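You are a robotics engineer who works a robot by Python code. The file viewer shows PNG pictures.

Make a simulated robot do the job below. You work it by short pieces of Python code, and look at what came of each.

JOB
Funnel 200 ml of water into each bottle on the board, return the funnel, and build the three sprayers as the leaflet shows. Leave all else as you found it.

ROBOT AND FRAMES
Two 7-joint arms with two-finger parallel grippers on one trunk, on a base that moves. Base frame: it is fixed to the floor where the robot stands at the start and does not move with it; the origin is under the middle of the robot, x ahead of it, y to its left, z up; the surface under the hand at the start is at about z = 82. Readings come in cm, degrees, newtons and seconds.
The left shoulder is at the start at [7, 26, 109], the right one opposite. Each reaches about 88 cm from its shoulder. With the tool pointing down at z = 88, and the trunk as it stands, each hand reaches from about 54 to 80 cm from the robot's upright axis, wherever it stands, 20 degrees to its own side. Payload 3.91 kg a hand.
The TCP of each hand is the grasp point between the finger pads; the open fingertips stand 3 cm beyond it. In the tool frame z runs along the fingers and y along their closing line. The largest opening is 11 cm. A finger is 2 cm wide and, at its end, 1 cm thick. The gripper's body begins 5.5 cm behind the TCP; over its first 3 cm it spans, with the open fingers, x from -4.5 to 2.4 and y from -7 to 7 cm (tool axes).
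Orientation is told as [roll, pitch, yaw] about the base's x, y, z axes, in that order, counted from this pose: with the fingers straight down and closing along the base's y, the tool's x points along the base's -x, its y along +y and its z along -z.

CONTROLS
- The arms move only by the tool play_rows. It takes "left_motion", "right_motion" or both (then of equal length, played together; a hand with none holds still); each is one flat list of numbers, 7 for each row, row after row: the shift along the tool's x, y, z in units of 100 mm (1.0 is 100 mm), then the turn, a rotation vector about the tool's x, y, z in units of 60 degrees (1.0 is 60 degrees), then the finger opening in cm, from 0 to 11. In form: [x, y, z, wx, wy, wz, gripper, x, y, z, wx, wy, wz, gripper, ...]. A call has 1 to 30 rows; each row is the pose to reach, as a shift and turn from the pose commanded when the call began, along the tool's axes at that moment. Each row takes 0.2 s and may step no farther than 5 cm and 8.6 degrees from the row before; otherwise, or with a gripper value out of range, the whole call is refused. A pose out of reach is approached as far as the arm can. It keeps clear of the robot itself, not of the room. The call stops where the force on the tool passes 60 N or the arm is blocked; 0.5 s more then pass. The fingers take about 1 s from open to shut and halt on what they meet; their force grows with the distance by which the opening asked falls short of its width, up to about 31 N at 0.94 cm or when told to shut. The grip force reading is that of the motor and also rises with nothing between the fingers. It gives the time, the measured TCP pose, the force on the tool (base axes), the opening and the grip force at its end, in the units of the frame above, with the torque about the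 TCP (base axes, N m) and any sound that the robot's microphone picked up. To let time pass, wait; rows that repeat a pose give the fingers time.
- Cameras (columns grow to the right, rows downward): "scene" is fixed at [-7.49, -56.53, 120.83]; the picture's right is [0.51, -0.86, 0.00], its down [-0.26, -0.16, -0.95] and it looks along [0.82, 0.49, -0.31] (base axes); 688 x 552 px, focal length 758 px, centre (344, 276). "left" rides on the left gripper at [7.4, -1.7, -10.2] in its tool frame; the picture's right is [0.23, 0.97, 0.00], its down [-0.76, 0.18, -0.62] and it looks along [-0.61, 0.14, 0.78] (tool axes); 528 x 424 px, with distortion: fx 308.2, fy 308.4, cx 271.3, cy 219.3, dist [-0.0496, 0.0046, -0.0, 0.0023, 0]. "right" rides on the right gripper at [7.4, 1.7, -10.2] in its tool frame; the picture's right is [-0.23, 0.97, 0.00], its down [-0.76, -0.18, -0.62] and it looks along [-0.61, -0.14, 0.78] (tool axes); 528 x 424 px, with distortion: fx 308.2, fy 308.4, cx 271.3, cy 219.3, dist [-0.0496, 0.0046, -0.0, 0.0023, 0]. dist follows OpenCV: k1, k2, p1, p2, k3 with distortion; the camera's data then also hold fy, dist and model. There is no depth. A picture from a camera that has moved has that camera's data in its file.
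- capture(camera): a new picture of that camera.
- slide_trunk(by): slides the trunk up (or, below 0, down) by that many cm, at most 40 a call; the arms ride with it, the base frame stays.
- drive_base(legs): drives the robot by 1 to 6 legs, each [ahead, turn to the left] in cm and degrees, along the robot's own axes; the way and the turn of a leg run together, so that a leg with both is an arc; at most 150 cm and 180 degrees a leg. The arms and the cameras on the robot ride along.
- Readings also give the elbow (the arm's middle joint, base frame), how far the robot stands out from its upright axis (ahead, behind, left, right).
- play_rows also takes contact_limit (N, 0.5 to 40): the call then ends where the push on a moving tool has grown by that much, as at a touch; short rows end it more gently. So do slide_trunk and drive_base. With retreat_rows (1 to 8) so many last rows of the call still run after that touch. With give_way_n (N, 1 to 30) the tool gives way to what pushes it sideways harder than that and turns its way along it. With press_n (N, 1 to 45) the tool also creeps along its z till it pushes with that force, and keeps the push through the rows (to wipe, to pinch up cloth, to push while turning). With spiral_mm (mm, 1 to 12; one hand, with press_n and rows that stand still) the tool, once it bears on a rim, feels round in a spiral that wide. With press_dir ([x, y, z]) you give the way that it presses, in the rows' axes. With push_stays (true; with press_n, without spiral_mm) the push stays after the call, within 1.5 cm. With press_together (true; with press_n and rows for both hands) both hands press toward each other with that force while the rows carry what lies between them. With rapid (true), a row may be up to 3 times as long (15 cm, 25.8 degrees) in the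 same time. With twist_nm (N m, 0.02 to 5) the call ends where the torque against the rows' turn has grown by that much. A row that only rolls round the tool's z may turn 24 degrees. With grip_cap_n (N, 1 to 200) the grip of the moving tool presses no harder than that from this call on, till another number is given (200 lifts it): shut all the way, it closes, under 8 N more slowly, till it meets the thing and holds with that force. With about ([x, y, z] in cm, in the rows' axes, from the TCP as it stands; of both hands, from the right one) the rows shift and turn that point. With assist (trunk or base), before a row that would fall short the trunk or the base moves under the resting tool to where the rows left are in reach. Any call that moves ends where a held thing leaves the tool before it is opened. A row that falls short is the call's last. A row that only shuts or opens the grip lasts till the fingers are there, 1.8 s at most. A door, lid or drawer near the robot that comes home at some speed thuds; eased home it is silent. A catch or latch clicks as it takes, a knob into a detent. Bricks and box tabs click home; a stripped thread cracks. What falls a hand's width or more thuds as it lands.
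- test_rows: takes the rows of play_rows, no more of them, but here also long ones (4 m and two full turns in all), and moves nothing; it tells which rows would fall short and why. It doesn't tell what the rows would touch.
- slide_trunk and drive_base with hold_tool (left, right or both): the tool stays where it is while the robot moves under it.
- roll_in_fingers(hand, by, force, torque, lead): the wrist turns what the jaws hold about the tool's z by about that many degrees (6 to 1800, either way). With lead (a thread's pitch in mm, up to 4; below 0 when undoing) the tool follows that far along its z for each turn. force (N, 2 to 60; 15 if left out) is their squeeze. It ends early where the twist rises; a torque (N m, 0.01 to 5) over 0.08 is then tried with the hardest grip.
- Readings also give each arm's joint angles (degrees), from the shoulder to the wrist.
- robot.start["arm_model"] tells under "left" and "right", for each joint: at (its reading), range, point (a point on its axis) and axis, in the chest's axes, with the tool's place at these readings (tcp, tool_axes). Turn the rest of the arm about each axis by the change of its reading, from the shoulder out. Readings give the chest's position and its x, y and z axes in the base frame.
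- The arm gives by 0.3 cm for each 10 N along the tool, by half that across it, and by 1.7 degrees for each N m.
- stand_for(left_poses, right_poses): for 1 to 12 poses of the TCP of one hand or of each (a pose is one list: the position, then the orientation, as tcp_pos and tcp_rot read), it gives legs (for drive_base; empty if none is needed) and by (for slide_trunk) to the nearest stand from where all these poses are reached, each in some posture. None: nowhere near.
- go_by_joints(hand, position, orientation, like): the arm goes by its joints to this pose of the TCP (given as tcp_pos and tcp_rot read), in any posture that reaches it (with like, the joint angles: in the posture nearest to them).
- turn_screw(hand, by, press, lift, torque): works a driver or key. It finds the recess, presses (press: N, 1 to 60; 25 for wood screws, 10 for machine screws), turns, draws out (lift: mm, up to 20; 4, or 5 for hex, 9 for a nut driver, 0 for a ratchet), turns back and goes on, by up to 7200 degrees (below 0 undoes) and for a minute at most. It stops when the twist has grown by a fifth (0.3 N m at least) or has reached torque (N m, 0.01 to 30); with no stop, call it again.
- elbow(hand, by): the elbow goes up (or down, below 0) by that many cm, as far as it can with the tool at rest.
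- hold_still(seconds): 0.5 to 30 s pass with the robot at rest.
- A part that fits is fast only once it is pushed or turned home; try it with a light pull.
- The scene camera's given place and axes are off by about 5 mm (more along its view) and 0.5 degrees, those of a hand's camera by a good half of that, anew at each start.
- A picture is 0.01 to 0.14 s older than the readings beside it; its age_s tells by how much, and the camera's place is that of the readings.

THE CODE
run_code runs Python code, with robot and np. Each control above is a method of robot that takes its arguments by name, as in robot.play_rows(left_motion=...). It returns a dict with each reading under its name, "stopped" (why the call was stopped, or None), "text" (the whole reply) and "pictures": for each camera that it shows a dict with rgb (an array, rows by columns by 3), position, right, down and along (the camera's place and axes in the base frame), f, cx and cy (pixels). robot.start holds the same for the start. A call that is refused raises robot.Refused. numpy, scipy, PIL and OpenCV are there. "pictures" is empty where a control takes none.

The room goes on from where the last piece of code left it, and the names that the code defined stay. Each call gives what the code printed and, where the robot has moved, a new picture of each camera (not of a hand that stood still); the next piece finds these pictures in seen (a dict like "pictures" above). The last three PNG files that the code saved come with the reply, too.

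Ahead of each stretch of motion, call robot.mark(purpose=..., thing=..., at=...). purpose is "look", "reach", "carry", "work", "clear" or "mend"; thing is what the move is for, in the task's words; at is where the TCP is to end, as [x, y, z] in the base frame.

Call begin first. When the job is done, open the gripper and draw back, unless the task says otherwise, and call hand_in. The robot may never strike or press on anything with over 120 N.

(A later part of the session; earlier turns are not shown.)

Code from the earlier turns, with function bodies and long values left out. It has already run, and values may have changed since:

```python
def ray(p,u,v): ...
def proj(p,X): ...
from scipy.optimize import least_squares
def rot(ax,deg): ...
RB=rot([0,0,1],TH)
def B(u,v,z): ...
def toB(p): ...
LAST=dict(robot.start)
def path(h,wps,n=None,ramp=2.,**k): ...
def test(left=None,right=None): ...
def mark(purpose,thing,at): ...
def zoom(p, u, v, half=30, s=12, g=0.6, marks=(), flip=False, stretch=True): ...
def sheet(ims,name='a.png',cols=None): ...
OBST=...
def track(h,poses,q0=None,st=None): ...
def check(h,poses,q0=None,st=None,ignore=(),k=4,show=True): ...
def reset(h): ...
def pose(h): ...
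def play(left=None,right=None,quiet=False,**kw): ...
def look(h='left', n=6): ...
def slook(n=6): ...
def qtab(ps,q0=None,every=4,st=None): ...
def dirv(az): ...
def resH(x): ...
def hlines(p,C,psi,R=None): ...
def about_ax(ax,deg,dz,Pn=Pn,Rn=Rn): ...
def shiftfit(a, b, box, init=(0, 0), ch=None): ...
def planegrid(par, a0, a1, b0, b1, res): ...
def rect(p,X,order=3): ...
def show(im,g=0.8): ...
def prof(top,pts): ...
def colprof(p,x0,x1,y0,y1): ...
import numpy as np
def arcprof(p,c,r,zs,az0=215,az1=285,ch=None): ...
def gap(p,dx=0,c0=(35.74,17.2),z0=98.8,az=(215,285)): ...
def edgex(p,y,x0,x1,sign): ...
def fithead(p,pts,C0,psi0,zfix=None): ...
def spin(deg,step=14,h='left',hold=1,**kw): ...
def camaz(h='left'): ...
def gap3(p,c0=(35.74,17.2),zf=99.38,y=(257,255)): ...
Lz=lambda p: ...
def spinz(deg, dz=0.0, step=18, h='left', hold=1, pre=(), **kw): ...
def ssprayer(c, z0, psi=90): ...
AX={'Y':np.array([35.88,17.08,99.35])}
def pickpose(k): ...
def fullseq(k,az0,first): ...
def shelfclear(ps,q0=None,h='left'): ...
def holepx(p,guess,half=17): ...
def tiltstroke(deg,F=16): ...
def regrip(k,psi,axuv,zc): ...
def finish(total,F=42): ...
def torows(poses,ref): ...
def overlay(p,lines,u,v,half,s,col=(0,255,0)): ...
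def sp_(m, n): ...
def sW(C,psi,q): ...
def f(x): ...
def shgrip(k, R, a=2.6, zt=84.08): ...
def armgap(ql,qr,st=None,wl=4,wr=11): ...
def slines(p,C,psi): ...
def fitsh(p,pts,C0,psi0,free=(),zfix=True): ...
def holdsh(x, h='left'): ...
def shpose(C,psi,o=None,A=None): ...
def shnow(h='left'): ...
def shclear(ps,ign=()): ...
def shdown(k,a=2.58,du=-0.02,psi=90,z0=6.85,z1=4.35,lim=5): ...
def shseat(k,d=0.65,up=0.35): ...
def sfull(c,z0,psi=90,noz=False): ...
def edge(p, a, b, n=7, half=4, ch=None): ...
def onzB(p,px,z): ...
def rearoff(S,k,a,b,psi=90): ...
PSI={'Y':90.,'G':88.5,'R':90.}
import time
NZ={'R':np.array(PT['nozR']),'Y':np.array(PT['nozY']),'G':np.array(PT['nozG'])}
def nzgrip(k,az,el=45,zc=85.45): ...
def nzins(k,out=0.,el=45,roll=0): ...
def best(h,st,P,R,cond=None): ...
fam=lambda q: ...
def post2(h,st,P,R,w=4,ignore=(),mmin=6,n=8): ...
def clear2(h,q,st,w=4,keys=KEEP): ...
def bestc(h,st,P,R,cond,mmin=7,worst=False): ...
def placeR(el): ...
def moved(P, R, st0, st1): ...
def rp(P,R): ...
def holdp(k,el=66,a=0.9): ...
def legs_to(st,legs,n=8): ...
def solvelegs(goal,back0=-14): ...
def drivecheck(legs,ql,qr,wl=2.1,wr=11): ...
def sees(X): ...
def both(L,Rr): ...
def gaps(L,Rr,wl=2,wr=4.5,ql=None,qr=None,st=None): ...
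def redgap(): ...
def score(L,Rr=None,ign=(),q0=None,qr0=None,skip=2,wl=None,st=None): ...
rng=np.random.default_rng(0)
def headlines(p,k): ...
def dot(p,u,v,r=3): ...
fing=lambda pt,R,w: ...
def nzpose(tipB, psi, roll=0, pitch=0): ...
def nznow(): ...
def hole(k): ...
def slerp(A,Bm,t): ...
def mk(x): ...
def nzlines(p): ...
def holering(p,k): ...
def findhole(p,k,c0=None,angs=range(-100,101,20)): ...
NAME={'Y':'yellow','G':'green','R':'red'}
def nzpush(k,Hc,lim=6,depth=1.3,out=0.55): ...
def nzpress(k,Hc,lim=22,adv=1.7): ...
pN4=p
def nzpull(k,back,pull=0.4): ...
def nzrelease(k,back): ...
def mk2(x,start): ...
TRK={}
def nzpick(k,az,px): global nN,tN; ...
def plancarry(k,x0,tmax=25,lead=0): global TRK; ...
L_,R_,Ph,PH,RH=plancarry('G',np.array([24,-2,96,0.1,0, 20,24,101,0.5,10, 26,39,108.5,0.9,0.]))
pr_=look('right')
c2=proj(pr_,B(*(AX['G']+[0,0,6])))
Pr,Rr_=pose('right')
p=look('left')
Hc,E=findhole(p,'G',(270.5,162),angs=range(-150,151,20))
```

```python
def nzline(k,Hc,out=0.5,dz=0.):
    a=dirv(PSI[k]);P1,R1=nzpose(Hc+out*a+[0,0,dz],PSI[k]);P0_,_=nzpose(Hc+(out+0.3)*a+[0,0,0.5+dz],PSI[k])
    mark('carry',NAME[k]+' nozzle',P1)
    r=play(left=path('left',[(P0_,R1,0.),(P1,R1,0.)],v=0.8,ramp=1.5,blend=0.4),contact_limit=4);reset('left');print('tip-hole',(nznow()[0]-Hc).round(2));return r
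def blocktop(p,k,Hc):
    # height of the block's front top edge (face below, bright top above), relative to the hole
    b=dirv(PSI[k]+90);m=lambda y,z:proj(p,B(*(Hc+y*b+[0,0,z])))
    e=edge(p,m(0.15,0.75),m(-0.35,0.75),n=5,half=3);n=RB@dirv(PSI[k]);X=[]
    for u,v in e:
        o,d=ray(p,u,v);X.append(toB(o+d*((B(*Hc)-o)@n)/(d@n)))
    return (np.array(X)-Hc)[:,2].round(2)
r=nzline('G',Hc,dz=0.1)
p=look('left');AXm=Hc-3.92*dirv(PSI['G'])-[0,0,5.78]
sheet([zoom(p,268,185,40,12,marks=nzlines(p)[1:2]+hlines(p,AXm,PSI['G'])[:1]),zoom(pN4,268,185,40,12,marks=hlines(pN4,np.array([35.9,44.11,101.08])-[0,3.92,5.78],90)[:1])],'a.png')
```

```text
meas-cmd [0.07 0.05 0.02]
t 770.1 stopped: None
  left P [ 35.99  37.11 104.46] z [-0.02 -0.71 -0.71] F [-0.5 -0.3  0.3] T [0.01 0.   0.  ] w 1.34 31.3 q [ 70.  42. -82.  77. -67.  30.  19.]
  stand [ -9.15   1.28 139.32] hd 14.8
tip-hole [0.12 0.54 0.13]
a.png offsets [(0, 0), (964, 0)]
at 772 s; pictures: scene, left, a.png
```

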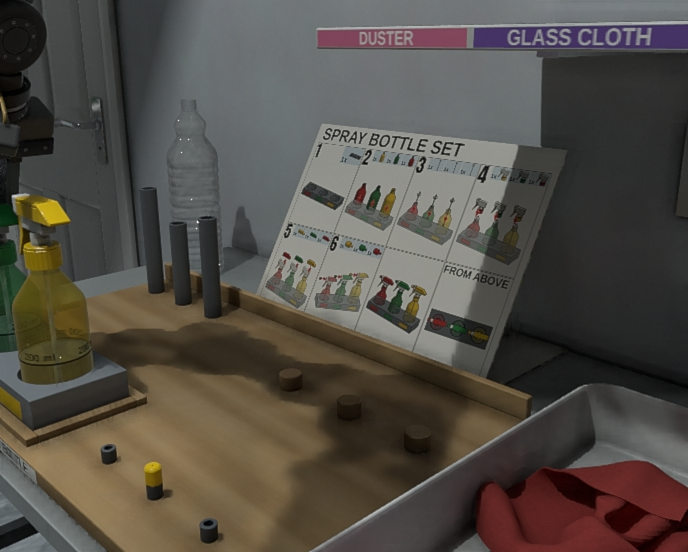

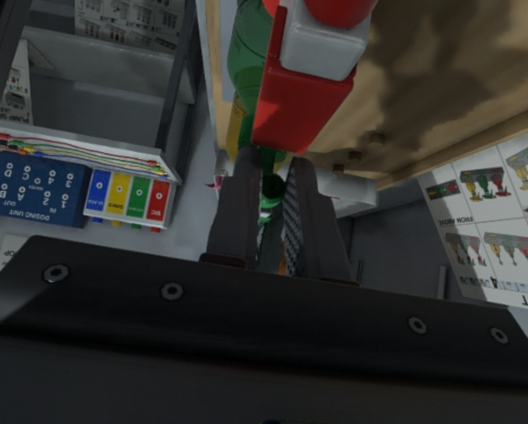

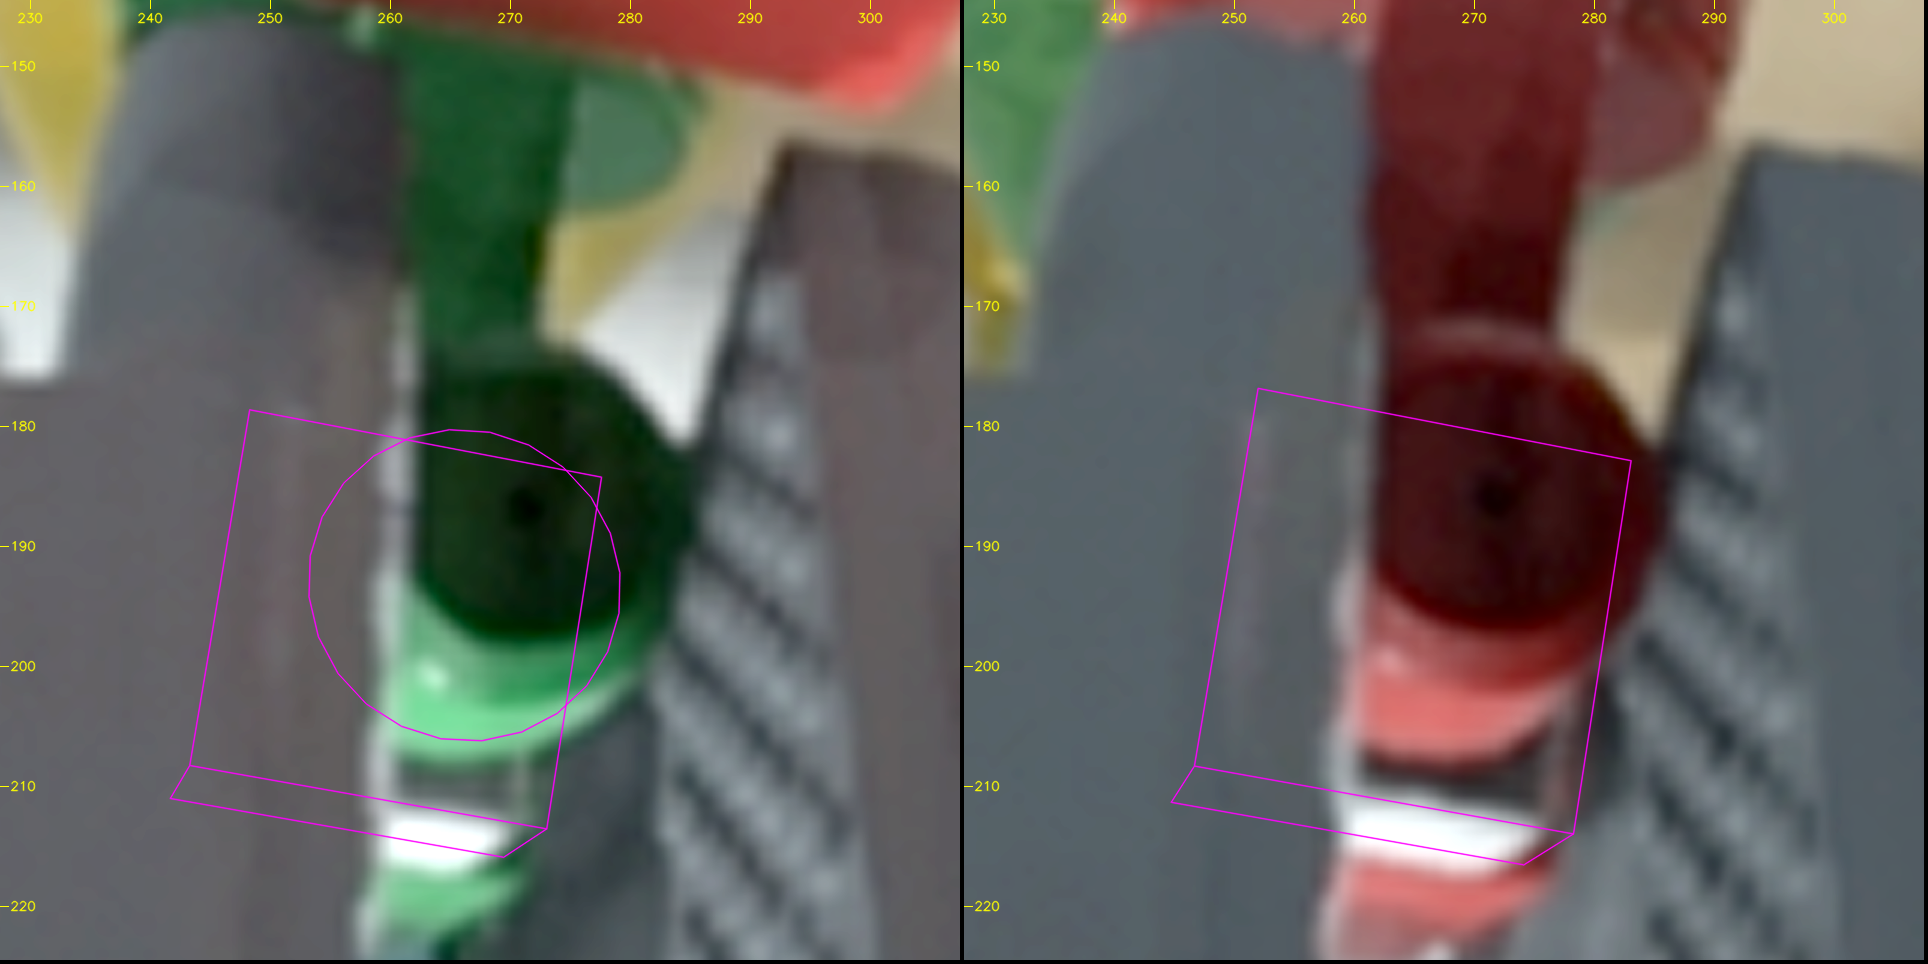

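```python
def nzfeed(k,Hc,lim=6):
    a=dirv(PSI[k]);P1,R1=nzpose(Hc+0.4*a,PSI[k]);P2,_=nzpose(Hc-1.0*a,PSI[k]);mark('carry',NAME[k]+' nozzle',P2)
    r=play(left=[(B(*P1),R1,0.)]+[(B(*(P1+(P2-P1)*t)),R1,0.) for t in np.linspace(0,1,8)],contact_limit=lim);reset('left');d=(Hc-nznow()[0])@a;print('depth %.2f'%d,(nznow()[0]-Hc).round(2));return d,r
d,r=nzfeed('G',Hc+[0,0,0.03])
if d>0.35:
    adv=2.15-d;r=nzpress('G',Hc,adv=adv)
    if 'snap' in r['text'] and not r['stopped']: Pu,Ru=nzpull('G',1.15)
p=look('left');pr_=look('right')
sheet([zoom(p,268,185,40,12),zoom(pr_,275,215,40,12)],'a.png')
```

```text
t 774.7 stopped: stopped in row 9 (left hand): the force on the tool changed by as much as was asked; the commanded pose now lies on the row's line, as far along as the tool got
  left P [ 35.94  36.11 104.34] z [-0.03 -0.71 -0.7 ] F [ 0.8 -0.6  0.5] T [ 0.02 -0.03  0.04] w 1.34 31.3 q [ 70.  41. -81.  78. -68.  30.  20.]
  stand [ -9.17   1.26 139.32] hd 14.8
depth 0.48 [-0.01 -0.48 -0.02]
  meas-cmd [0.02 0.71 0.  ]
t 777.7 stopped: None
  > heard: snap
  left P [ 35.9   34.44 104.34] z [-0.03 -0.71 -0.7 ] F [ 1.8 18.3  5. ] T [0.1  0.01 0.04] w 1.35 30.7 q [ 69.  41. -80.  80. -67.  27.  22.]
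  stand [ -9.17   1.24 139.21] hd 14.8
tip [ 35.81  30.42 103.18] depth 2.15 right F [ -1.5 -11.6   2. ] right at [ 35.68  27.88 105.29]
pull: left F [-1.4 -5.6  1.1] right F [ 0.4  5.7 -0.5] [] None
a.png offsets [(0, 0), (964, 0)]
at 782 s; pictures: scene, left, a.png
```

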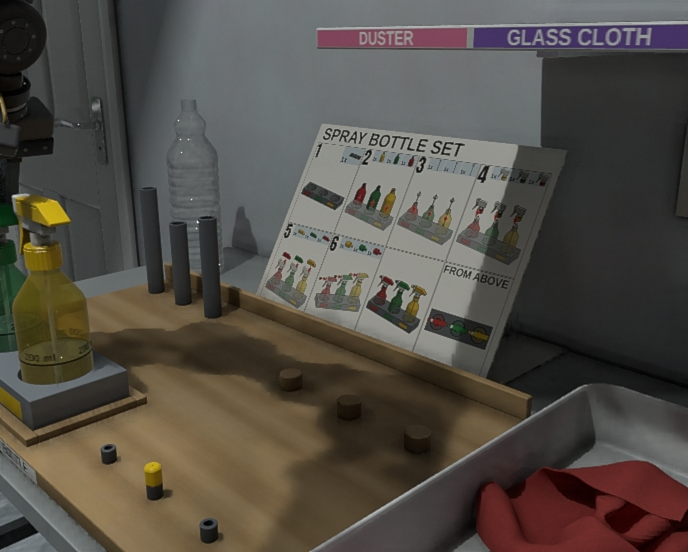

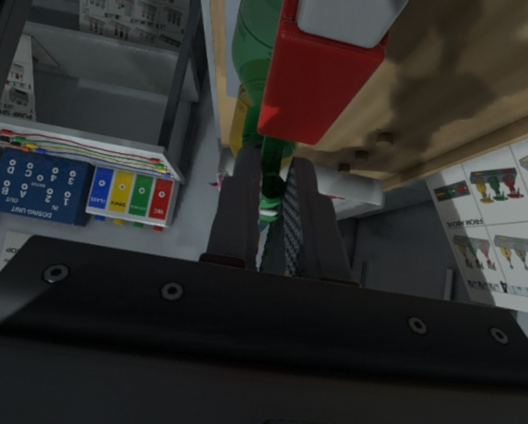

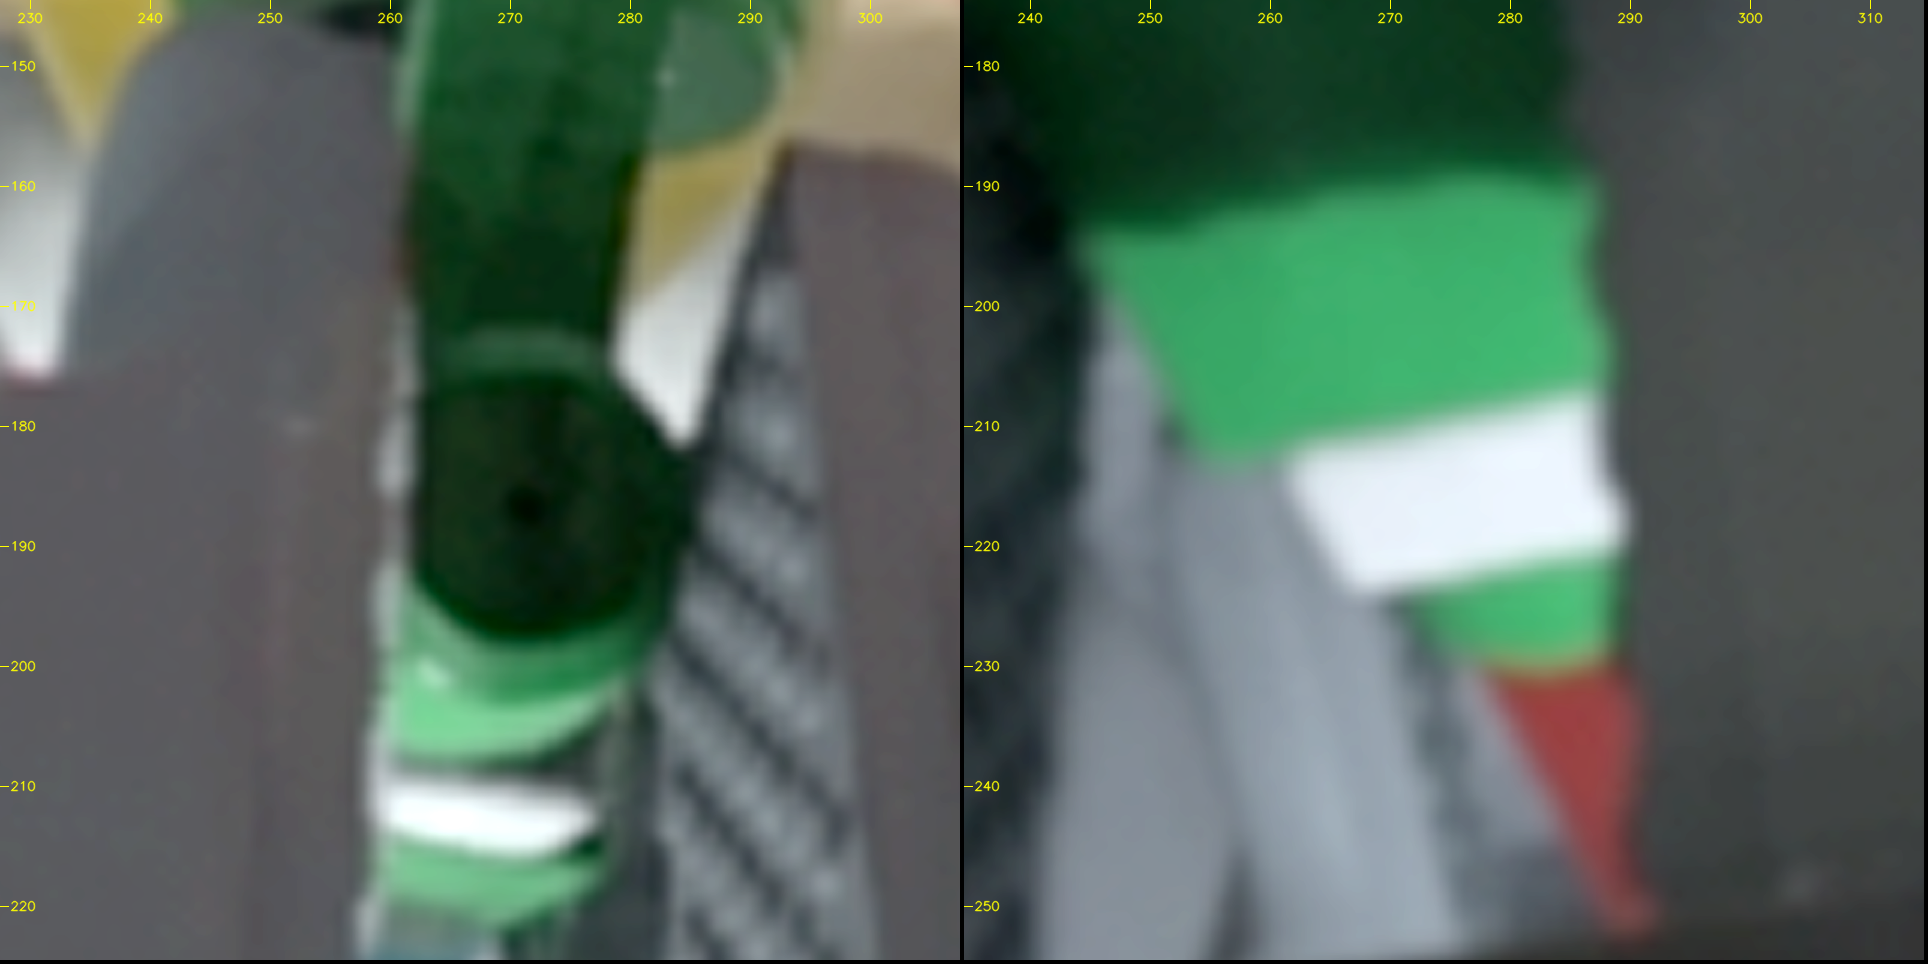

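```python
nzrelease('G',0.42)
OBST['headG']=sfull(AX['G'][:2],97.4,88.4,noz=True)
Pc=toB(pose('left')[0]);Rc_=pose('left')[1];Pr=toB(pose('right')[0]);Rr_=pose('right')[1]
azY=-38;PN,RN=nzgrip('Y',azY);zN=RB.T@RN[:,2]
PH,RH=holdp('Y');zH=RB.T@RH[:,2]
def mk3(x):
    return path('left',[(Pc+[0,1.2,3.0],Rc_,3.2),(x[0:3],rot([0,0,1],x[4])@slerp(Rc_,RN,x[3]),3.2),(x[5:8],rot([0,0,1],x[9])@slerp(Rc_,RN,x[8]),3.2),(x[10:13],slerp(Rc_,RN,x[13]),3.2),(PN-3.5*zN,RN,3.2)],w=7,v=3.2)
for wait in ([37,16.2,111.2],[40,16.5,111.5]):
    psR=path('right',[(Pr+[0,-0.6,5.2],Rr_,4.0),(wait,RH,4.0)],v=2.0);check('right',psR[1:],k=3)
    for x in ([25,37,106.5,0.15,0, 20,20,101,0.55,0, 26,2,94.5,0.92],[25,37,106.5,0.12,0, 19,22,101,0.5,5, 25.5,2,94.5,0.92]):
        TRK={};print(wait,score(mk3(np.array(x,float)),psR,('nozY',),skip=2))
```

```text
right F [0.1 0.2 0.9]
t 784.6 stopped: None
  left P [ 35.91  35.54 104.38] z [-0.03 -0.71 -0.7 ] F [-0.5 -0.6  0.2] T [ 0.06 -0.03 -0.02] w 3.24 0.0 q [ 69.  41. -81.  79. -68.  28.  21.]
  right P [ 35.68  28.19 105.21] z [ 0.01  0.41 -0.91] F [ 0.6  0.8 -0.7] T [-0.01 -0.   -0.01] w 4.03 0.1 q [  84.   -7. -102.   79.  -54.   -8.  100.]
  stand [ -9.13   1.25 139.16] hd 14.8
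 check right 10 rows margin 17 jump 4 end q [ 91.  12. -99. 104. -58.  -8. 105.] elbow [ 42. -17. 139.] | finger/headG 0.9@0, finger/headY 1.9@6, finger/botG 5.1@0
[37, 16.2, 111.2] (np.float64(0.7238734598671939), (9, 16, np.float64(1.1), np.float64(2.8), 25))
[37, 16.2, 111.2] (np.float64(-0.91), (6, 15, np.float64(1.2), np.float64(-0.2), 25))
 check right 10 rows margin 17 jump 3 end q [ 91.  12. -98.  98. -58.  -5. 100.] elbow [ 42. -17. 139.] | finger/headG 0.9@0, finger/headY 2.0@6, finger/botG 5.2@0
[40, 16.5, 111.5] (np.float64(0.7238734598671939), (9, 16, np.float64(1.1), np.float64(2.8), 25))
[40, 16.5, 111.5] (np.float64(0.7924442540068524), (6, 15, np.float64(1.2), np.float64(2.8), 25))
at 785 s; pictures: scene, right, left
```

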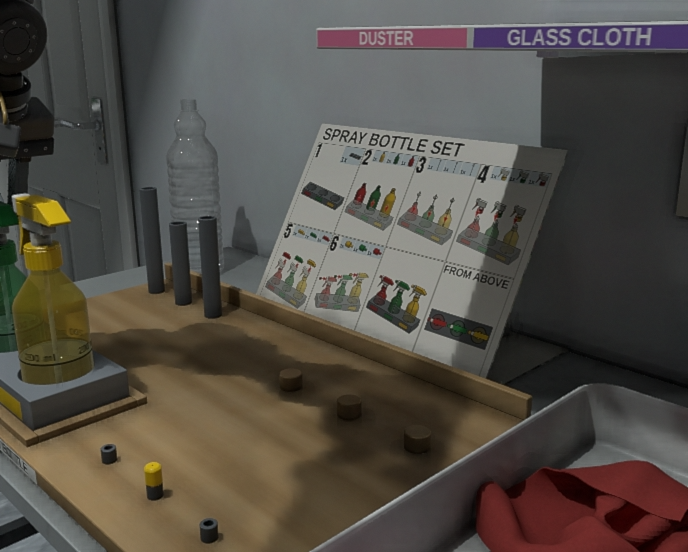

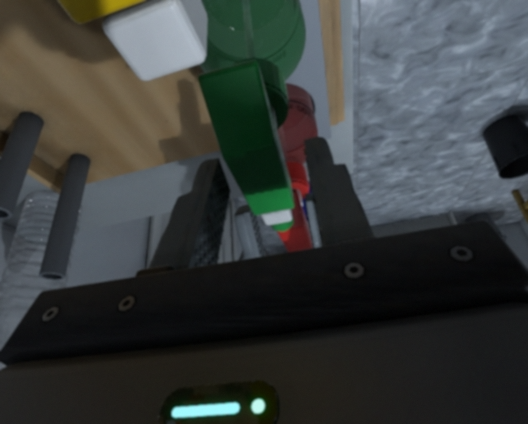

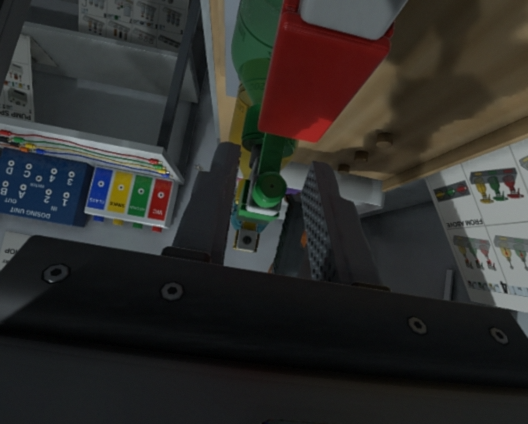

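```python
def mk3(x):
    return path('left',[(Pc+[0,2.0,4.4],Rc_,3.2),(x[0:3],rot([0,0,1],x[4])@slerp(Rc_,RN,x[3]),3.2),(x[5:8],rot([0,0,1],x[9])@slerp(Rc_,RN,x[8]),3.2),(x[10:13],slerp(Rc_,RN,x[13]),3.2),(PN-3.5*zN,RN,3.2)],w=7,v=3.2)
psR=path('right',[(Pr+[0,-0.6,6.0],Rr_,4.0),([39,16.4,111.8],RH,4.0)],v=2.0);check('right',psR[2:],k=3)
psL=mk3(np.array([25,37,107,0.15,0, 21,19,100.5,0.58,0, 26.5,2,94.5,0.92]))
check('left',psL,k=4);check('left',psL[3:],q0=track('left',psL)[2],k=4);L_,R_=both(psL,psR)
QL=track('left',L_);QR=track('right',R_);print([armgap(a,b,None,3.2,4)[0].item() for a,b in zip(QL,QR)]);t=test(left=L_,right=R_)
```

```text
check right 9 rows margin 17 jump 4 end q [ 91.  12. -98. 101. -59.  -6. 102.] elbow [ 42. -17. 139.] | finger/headG 2.0@0, finger/headY 2.5@5, upper/above 5.8@8
 check left 25 rows margin 11 jump 21 end q [  48.    4. -107.   95.   -4.  -54. -107.] elbow [ 18.  35. 113.] | finger/headG 0.9@0, finger/headR 1.7@0, finger/nozY 2.4@24, cam/headR 4.2@0
 check left 22 rows margin 11 jump 21 end q [  48.    4. -107.   95.   -4.  -54. -107.] elbow [ 18.  35. 113.] | finger/nozY 2.4@21, finger/headG 2.9@0, finger/headR 4.2@0, finger/board 4.2@21
[2.8, 4.1, 4.7, 5.3, 8.1, 8.9, 8.8, 9.2, 10.2, 11.2, 10.8, 10.0, 10.0, 10.7, 10.6, 8.7, 7.2, 6.6, 6.3, 6.6, 7.9, 8.4, 7.6, 9.5, 9.6]
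test(25 rows): every row is in reach
at 788 s; pictures: scene
```

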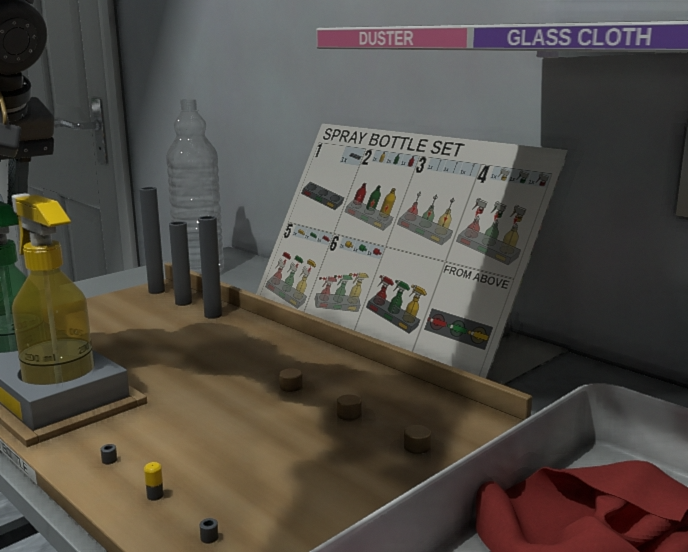

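```python
mark('reach','yellow nozzle',PN);r=play(left=L_,right=R_)
p=look('left');c=proj(p,B(*NZ['Y']));print(c)
pr_=look('right');c2=proj(pr_,B(*(AX['Y']+[0,0,6])))
sheet([zoom(p,c[0],c[1],30,15,marks=[c]),zoom(pr_,c2[0],c2[1],90,5,marks=headlines(pr_,'Y'))],'a.png');print(toB(LAST['left_elbow']))
```

```text
meas-cmd [-0.06  0.09 -0.28]
  meas-cmd [-0.11 -0.03  0.11]
t 793.9 stopped: None
  left P [30.91 -3.23 90.6 ] z [ 0.55 -0.43 -0.71] F [-0.7 -0.2  1.3] T [0.01 0.01 0.01] w 3.24 0.0 q [  52.    2. -112.   94.   -4.  -53. -100.]
  right P [ 38.94  16.38 111.86] z [ 0.    0.41 -0.91] F [ 1.5  0.1 -0.6] T [-0.02 -0.01  0.01] w 4.03 0.1 q [ 90.  12. -97. 101. -60.  -6. 102.]
  stand [ -9.14   1.24 139.15] hd 14.8
[271.54 148.15]
a.png offsets [(0, 0), (904, 0)]
[ 19.24  34.2  115.01]
at 797 s; pictures: scene, right, left, a.png
```

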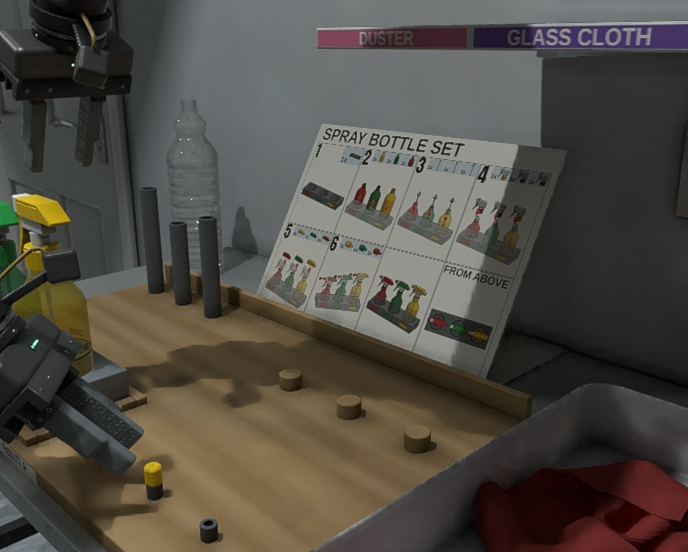

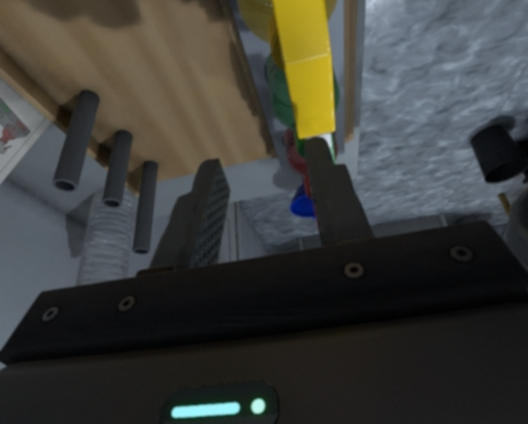

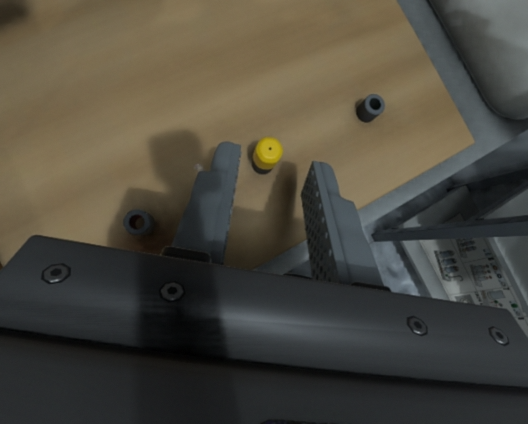

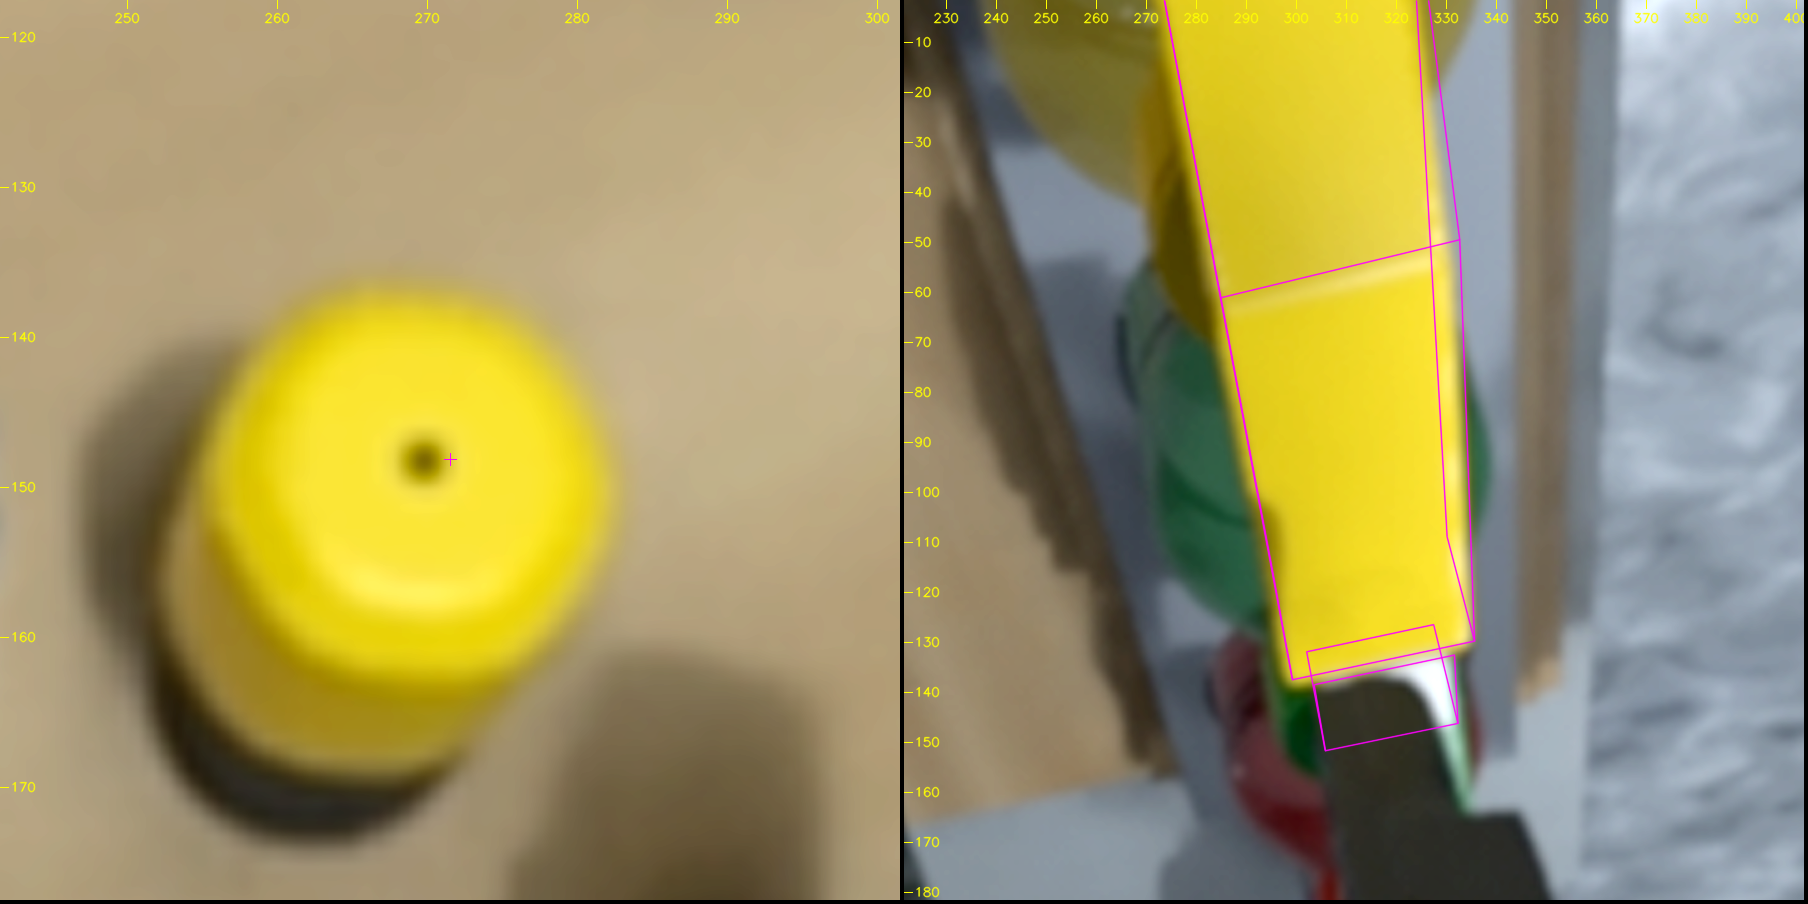

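```python
reset('left');p=nzpick('Y',azY,(270,148))
S=slook();pt,R=pose('left');c=proj(S,B(*nznow()[0]))
sheet([zoom(S,c[0],c[1]-10,30,15,marks=nzlines(S)+[proj(S,f) for f in fing(pt,R,1.36)]),zoom(p,272,186,30,15,marks=nzlines(p))],'a.png')
AX['Y']=np.array([36.0,17.04,99.35])
L_,R_,Ph,PH,RH=plancarry('Y',np.array([26,2,96,0.12,3, 21.5,18,103,0.52,8, 26.5,28,109.5,0.87,0.]),tmax=15);t=test(left=L_,right=R_)
```

```text
[33.87 -5.41 86.83]
  meas-cmd [ 0.08  0.01 -0.03]
t 803.6 stopped: None
  left P [32.95 -4.59 88.28] z [ 0.56 -0.43 -0.71] F [-0.7 -0.4  0.1] T [-0.04  0.02 -0.01] w 1.38 30.8 q [  50.   -1. -113.   86.   -2.  -49. -101.]
  stand [ -9.14   1.23 139.15] hd 14.8
  meas-cmd [-0.19 -0.06  0.04]
t 807.0 stopped: None
  left P [32.86 -4.62 91.3 ] z [ 0.56 -0.43 -0.7 ] F [ 0.4  0.  -0.6] T [ 0.02 -0.03  0.  ] w 1.38 31.1 q [  52.   -0. -110.   92.   -8.  -53.  -99.]
  stand [ -9.13   1.22 139.15] hd 14.8
[271.63 184.88] [271.66 184.86] [-0.12  0.04  1.93]
a.png offsets [(0, 0), (904, 0)]
(np.float64(-0.459824801354235), (9, 21, np.float64(1.8), np.float64(5.0), 24))
(np.float64(1.6544376427090675), (9, 13, np.float64(1.8), np.float64(4.4), 25)) [ 25.58   6.36  97.61   0.2   -4.07  18.23  15.71 102.26   0.67   6.11  26.84  24.76 109.08   0.9   -1.01]
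 check left 25 rows margin 9 jump 13 end q [ 75.  40. -86.  95. -56.  23.  43.] elbow [ 15.  57. 131.] | finger/headG 1.9@24, finger/headY 2.9@22, finger/holdY 3.5@0, finger/board 5.1@0
 check right 25 rows margin 24 jump 2 end q [  86.   11. -100.  103.  -57.  -13.  103.] elbow [ 42. -16. 136.] | finger/headY 0.6@22, finger/botY 3.2@24, finger/headG 5.3@24, upper/above 5.7@20
 arm gap (np.float64(4.3), 'body', 'body', 19)
    0 [32. -4. 92.] [  52.    1. -109.   93.  -10.  -53.  -97.]
    4 [27.  5. 97.] [  58.   13. -102.  116.  -40.  -56.  -54.]
    8 [23.  9. 99.] [ 62.  17. -99. 126. -57. -50. -11.]
    12 [ 21.  13. 101.] [ 64.  24. -98. 132. -60. -42.  17.]
    16 [ 19.  17. 103.] [ 66.  35. -94. 135. -56. -28.  35.]
    20 [ 27.  24. 109.] [ 74.  45. -87. 118. -54.   8.  41.]
    24 [ 36.  27. 109.] [ 75.  40. -86.  95. -56.  23.  43.]
test(25 rows): every row is in reach
at 812 s; pictures: scene, left, a.png
```

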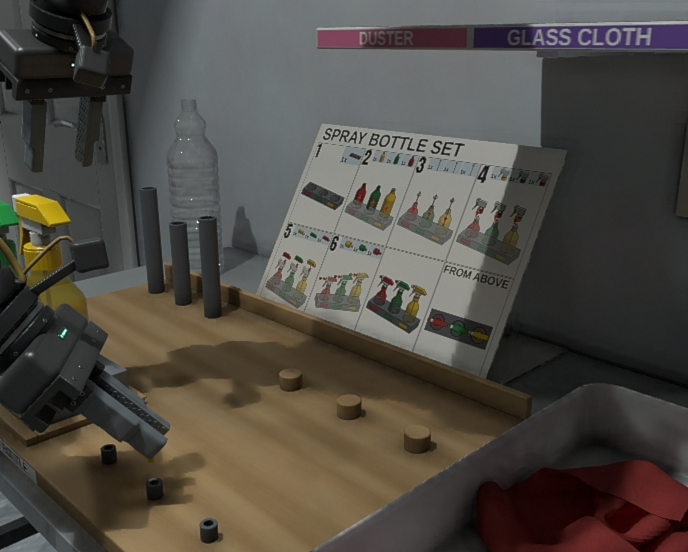

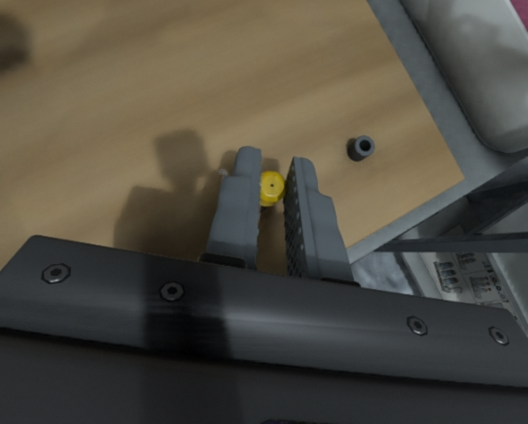

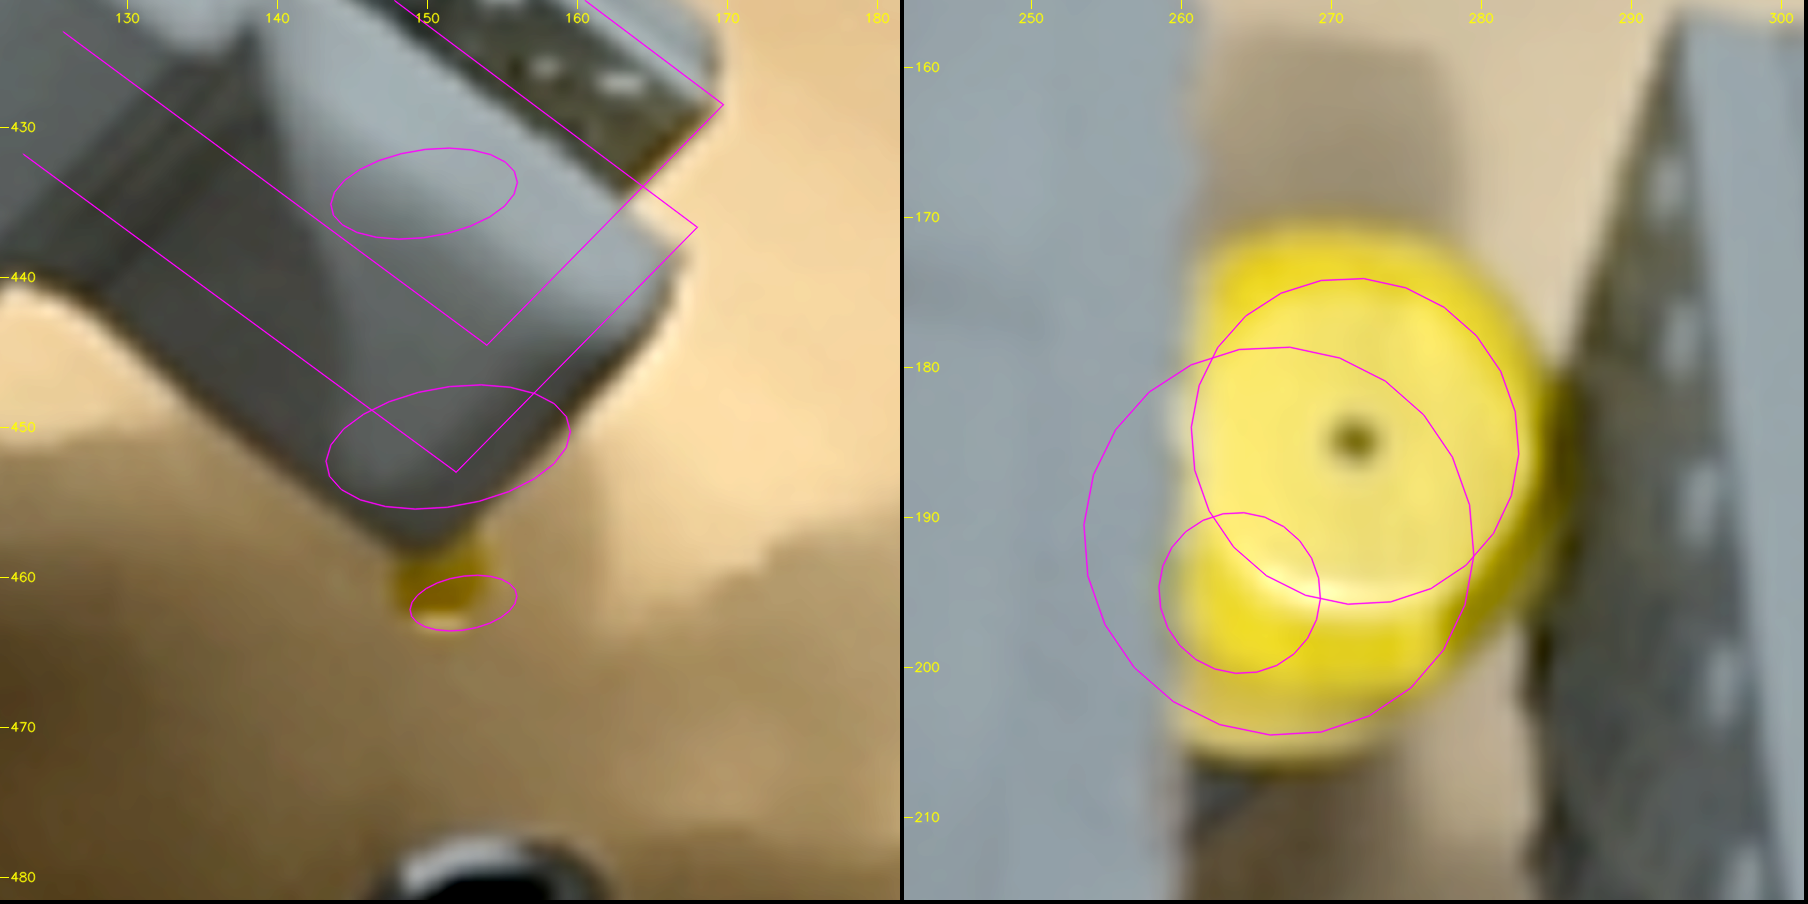

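```python
mark('carry','yellow nozzle',Ph);r=play(left=L_,right=R_)
pr_=look('right');c2=proj(pr_,B(*(AX['Y']+[0,0,6])))
im1=zoom(pr_,c2[0],c2[1],90,5,marks=headlines(pr_,'Y'))
if not r['stopped'] and np.linalg.norm(r['right_contact_force'])<3:
    mark('work','yellow sprayer',PH);r=play(right=[(B(*PH),RH,0.)])
reset('left');p=look('left');pNY3=p;print(proj(p,B(*hole('Y'))))
sheet([im1,zoom(p,270,175,32,15,marks=nzlines(p)+[holering(p,'Y')])],'a.png')
```

```text
meas-cmd [ 0.23  0.11 -0.19]
  meas-cmd [0.03 0.02 0.02]
t 818.1 stopped: None
  left P [ 36.06  27.23 108.63] z [-0.   -0.71 -0.71] F [-0.5 -0.3 -0.9] T [-0.    0.01 -0.02] w 1.38 31.2 q [ 69.  38. -75.  93. -65.  20.  38.]
  right P [ 36.04  16.73 107.25] z [-0.    0.41 -0.91] F [-0.5 -0.   0. ] T [0.01 0.01 0.  ] w 3.85 0.1 q [  86.   11. -100.  102.  -56.  -12.  102.]
  stand [ -9.16   1.19 139.17] hd 14.8
  meas-cmd [0.22 0.02 0.15]
t 820.5 stopped: None
  right P [ 36.12  16.73 107.31] z [-0.    0.41 -0.91] F [-1.   0.5 -0.8] T [0.02 0.01 0.02] w 2.12 30.4 q [  86.   11. -100.  102.  -56.  -12.  102.]
  stand [ -9.19   1.2  139.16] hd 14.8
[261.71 167.66]
a.png offsets [(0, 0), (904, 0)]
at 822 s; pictures: scene, right, left, a.png
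```

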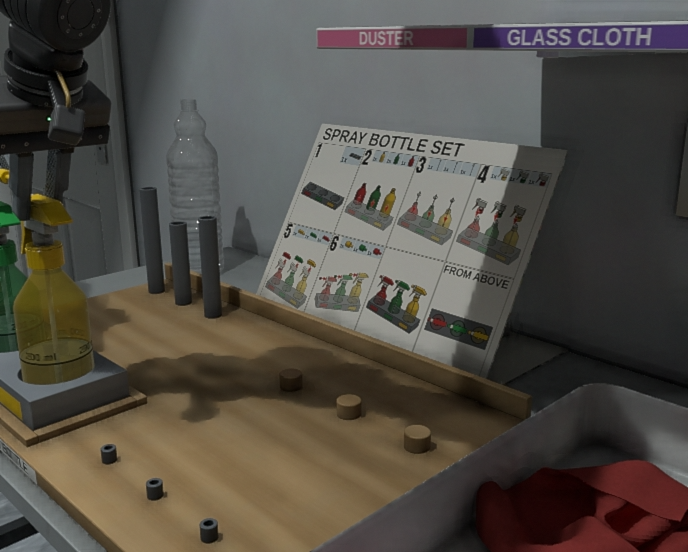

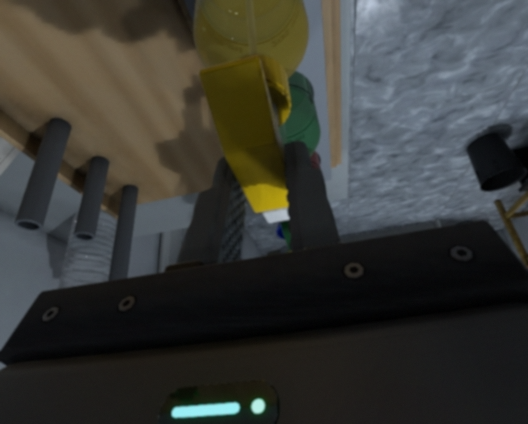

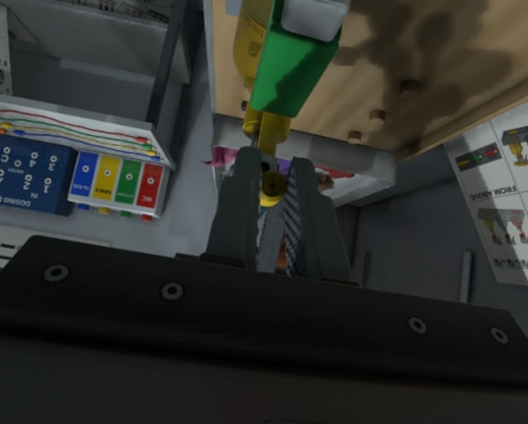

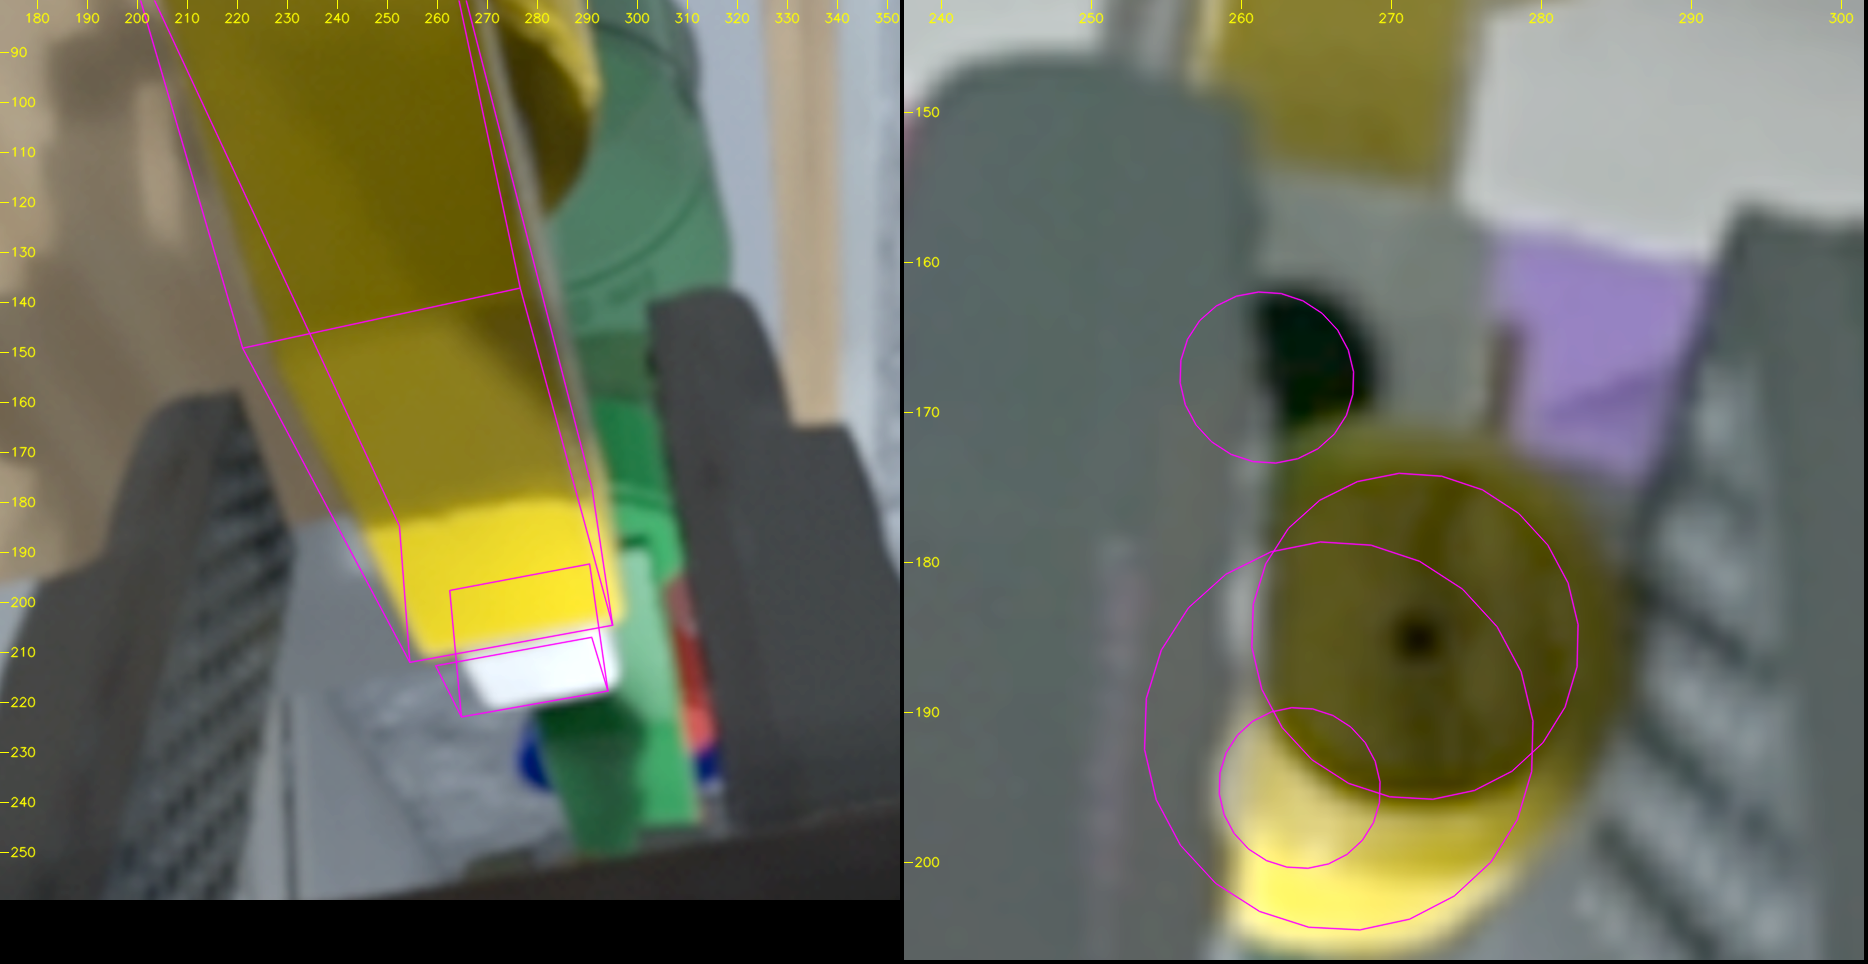

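```python
_,E=findhole(p,'Y',(263.7,166.9),angs=range(-100,21,12))
n=RB@dirv(90);X=[]
for u,v in E:
    o,d=ray(p,u,v);X.append(toB(o+d*((B(*hole('Y'))-o)@n)/(d@n)))
X=np.array(X);s=least_squares(lambda x:np.hypot(X[:,0]-x[0],X[:,2]-x[1])-0.345,[36.1,105.1]);Hc=np.array([s.x[0],hole('Y')[1],s.x[1]]);print(Hc,np.round(s.fun,2))
r=nzline('Y',Hc,dz=0.03)
p=look('left');AXm=Hc-3.92*dirv(90)-[0,0,5.78]
sheet([zoom(p,268,185,40,12,marks=nzlines(p)[1:2]+hlines(p,AXm,90)[:1])],'a.png')
```

```text
hole [ 36.1   20.96 105.08] r 0.36 res 0.003 px [263.4 167.2]
[ 36.11  20.96 105.07] [ 0.01  0.01  0.   -0.   -0.   -0.   -0.   -0.   -0.    0.01  0.  ]
  meas-cmd [-0.1  -0.12  0.16]
t 824.3 stopped: None
  left P [ 36.02  25.41 106.47] z [-0.   -0.71 -0.71] F [ 0.4 -0.6  0.5] T [ 0.02 -0.    0.  ] w 1.38 31.1 q [ 66.  36. -75.  93. -63.  17.  39.]
  stand [ -9.18   1.2  139.16] hd 14.8
tip-hole [-0.08  0.38  0.19]
at 826 s; pictures: scene, left, a.png
```

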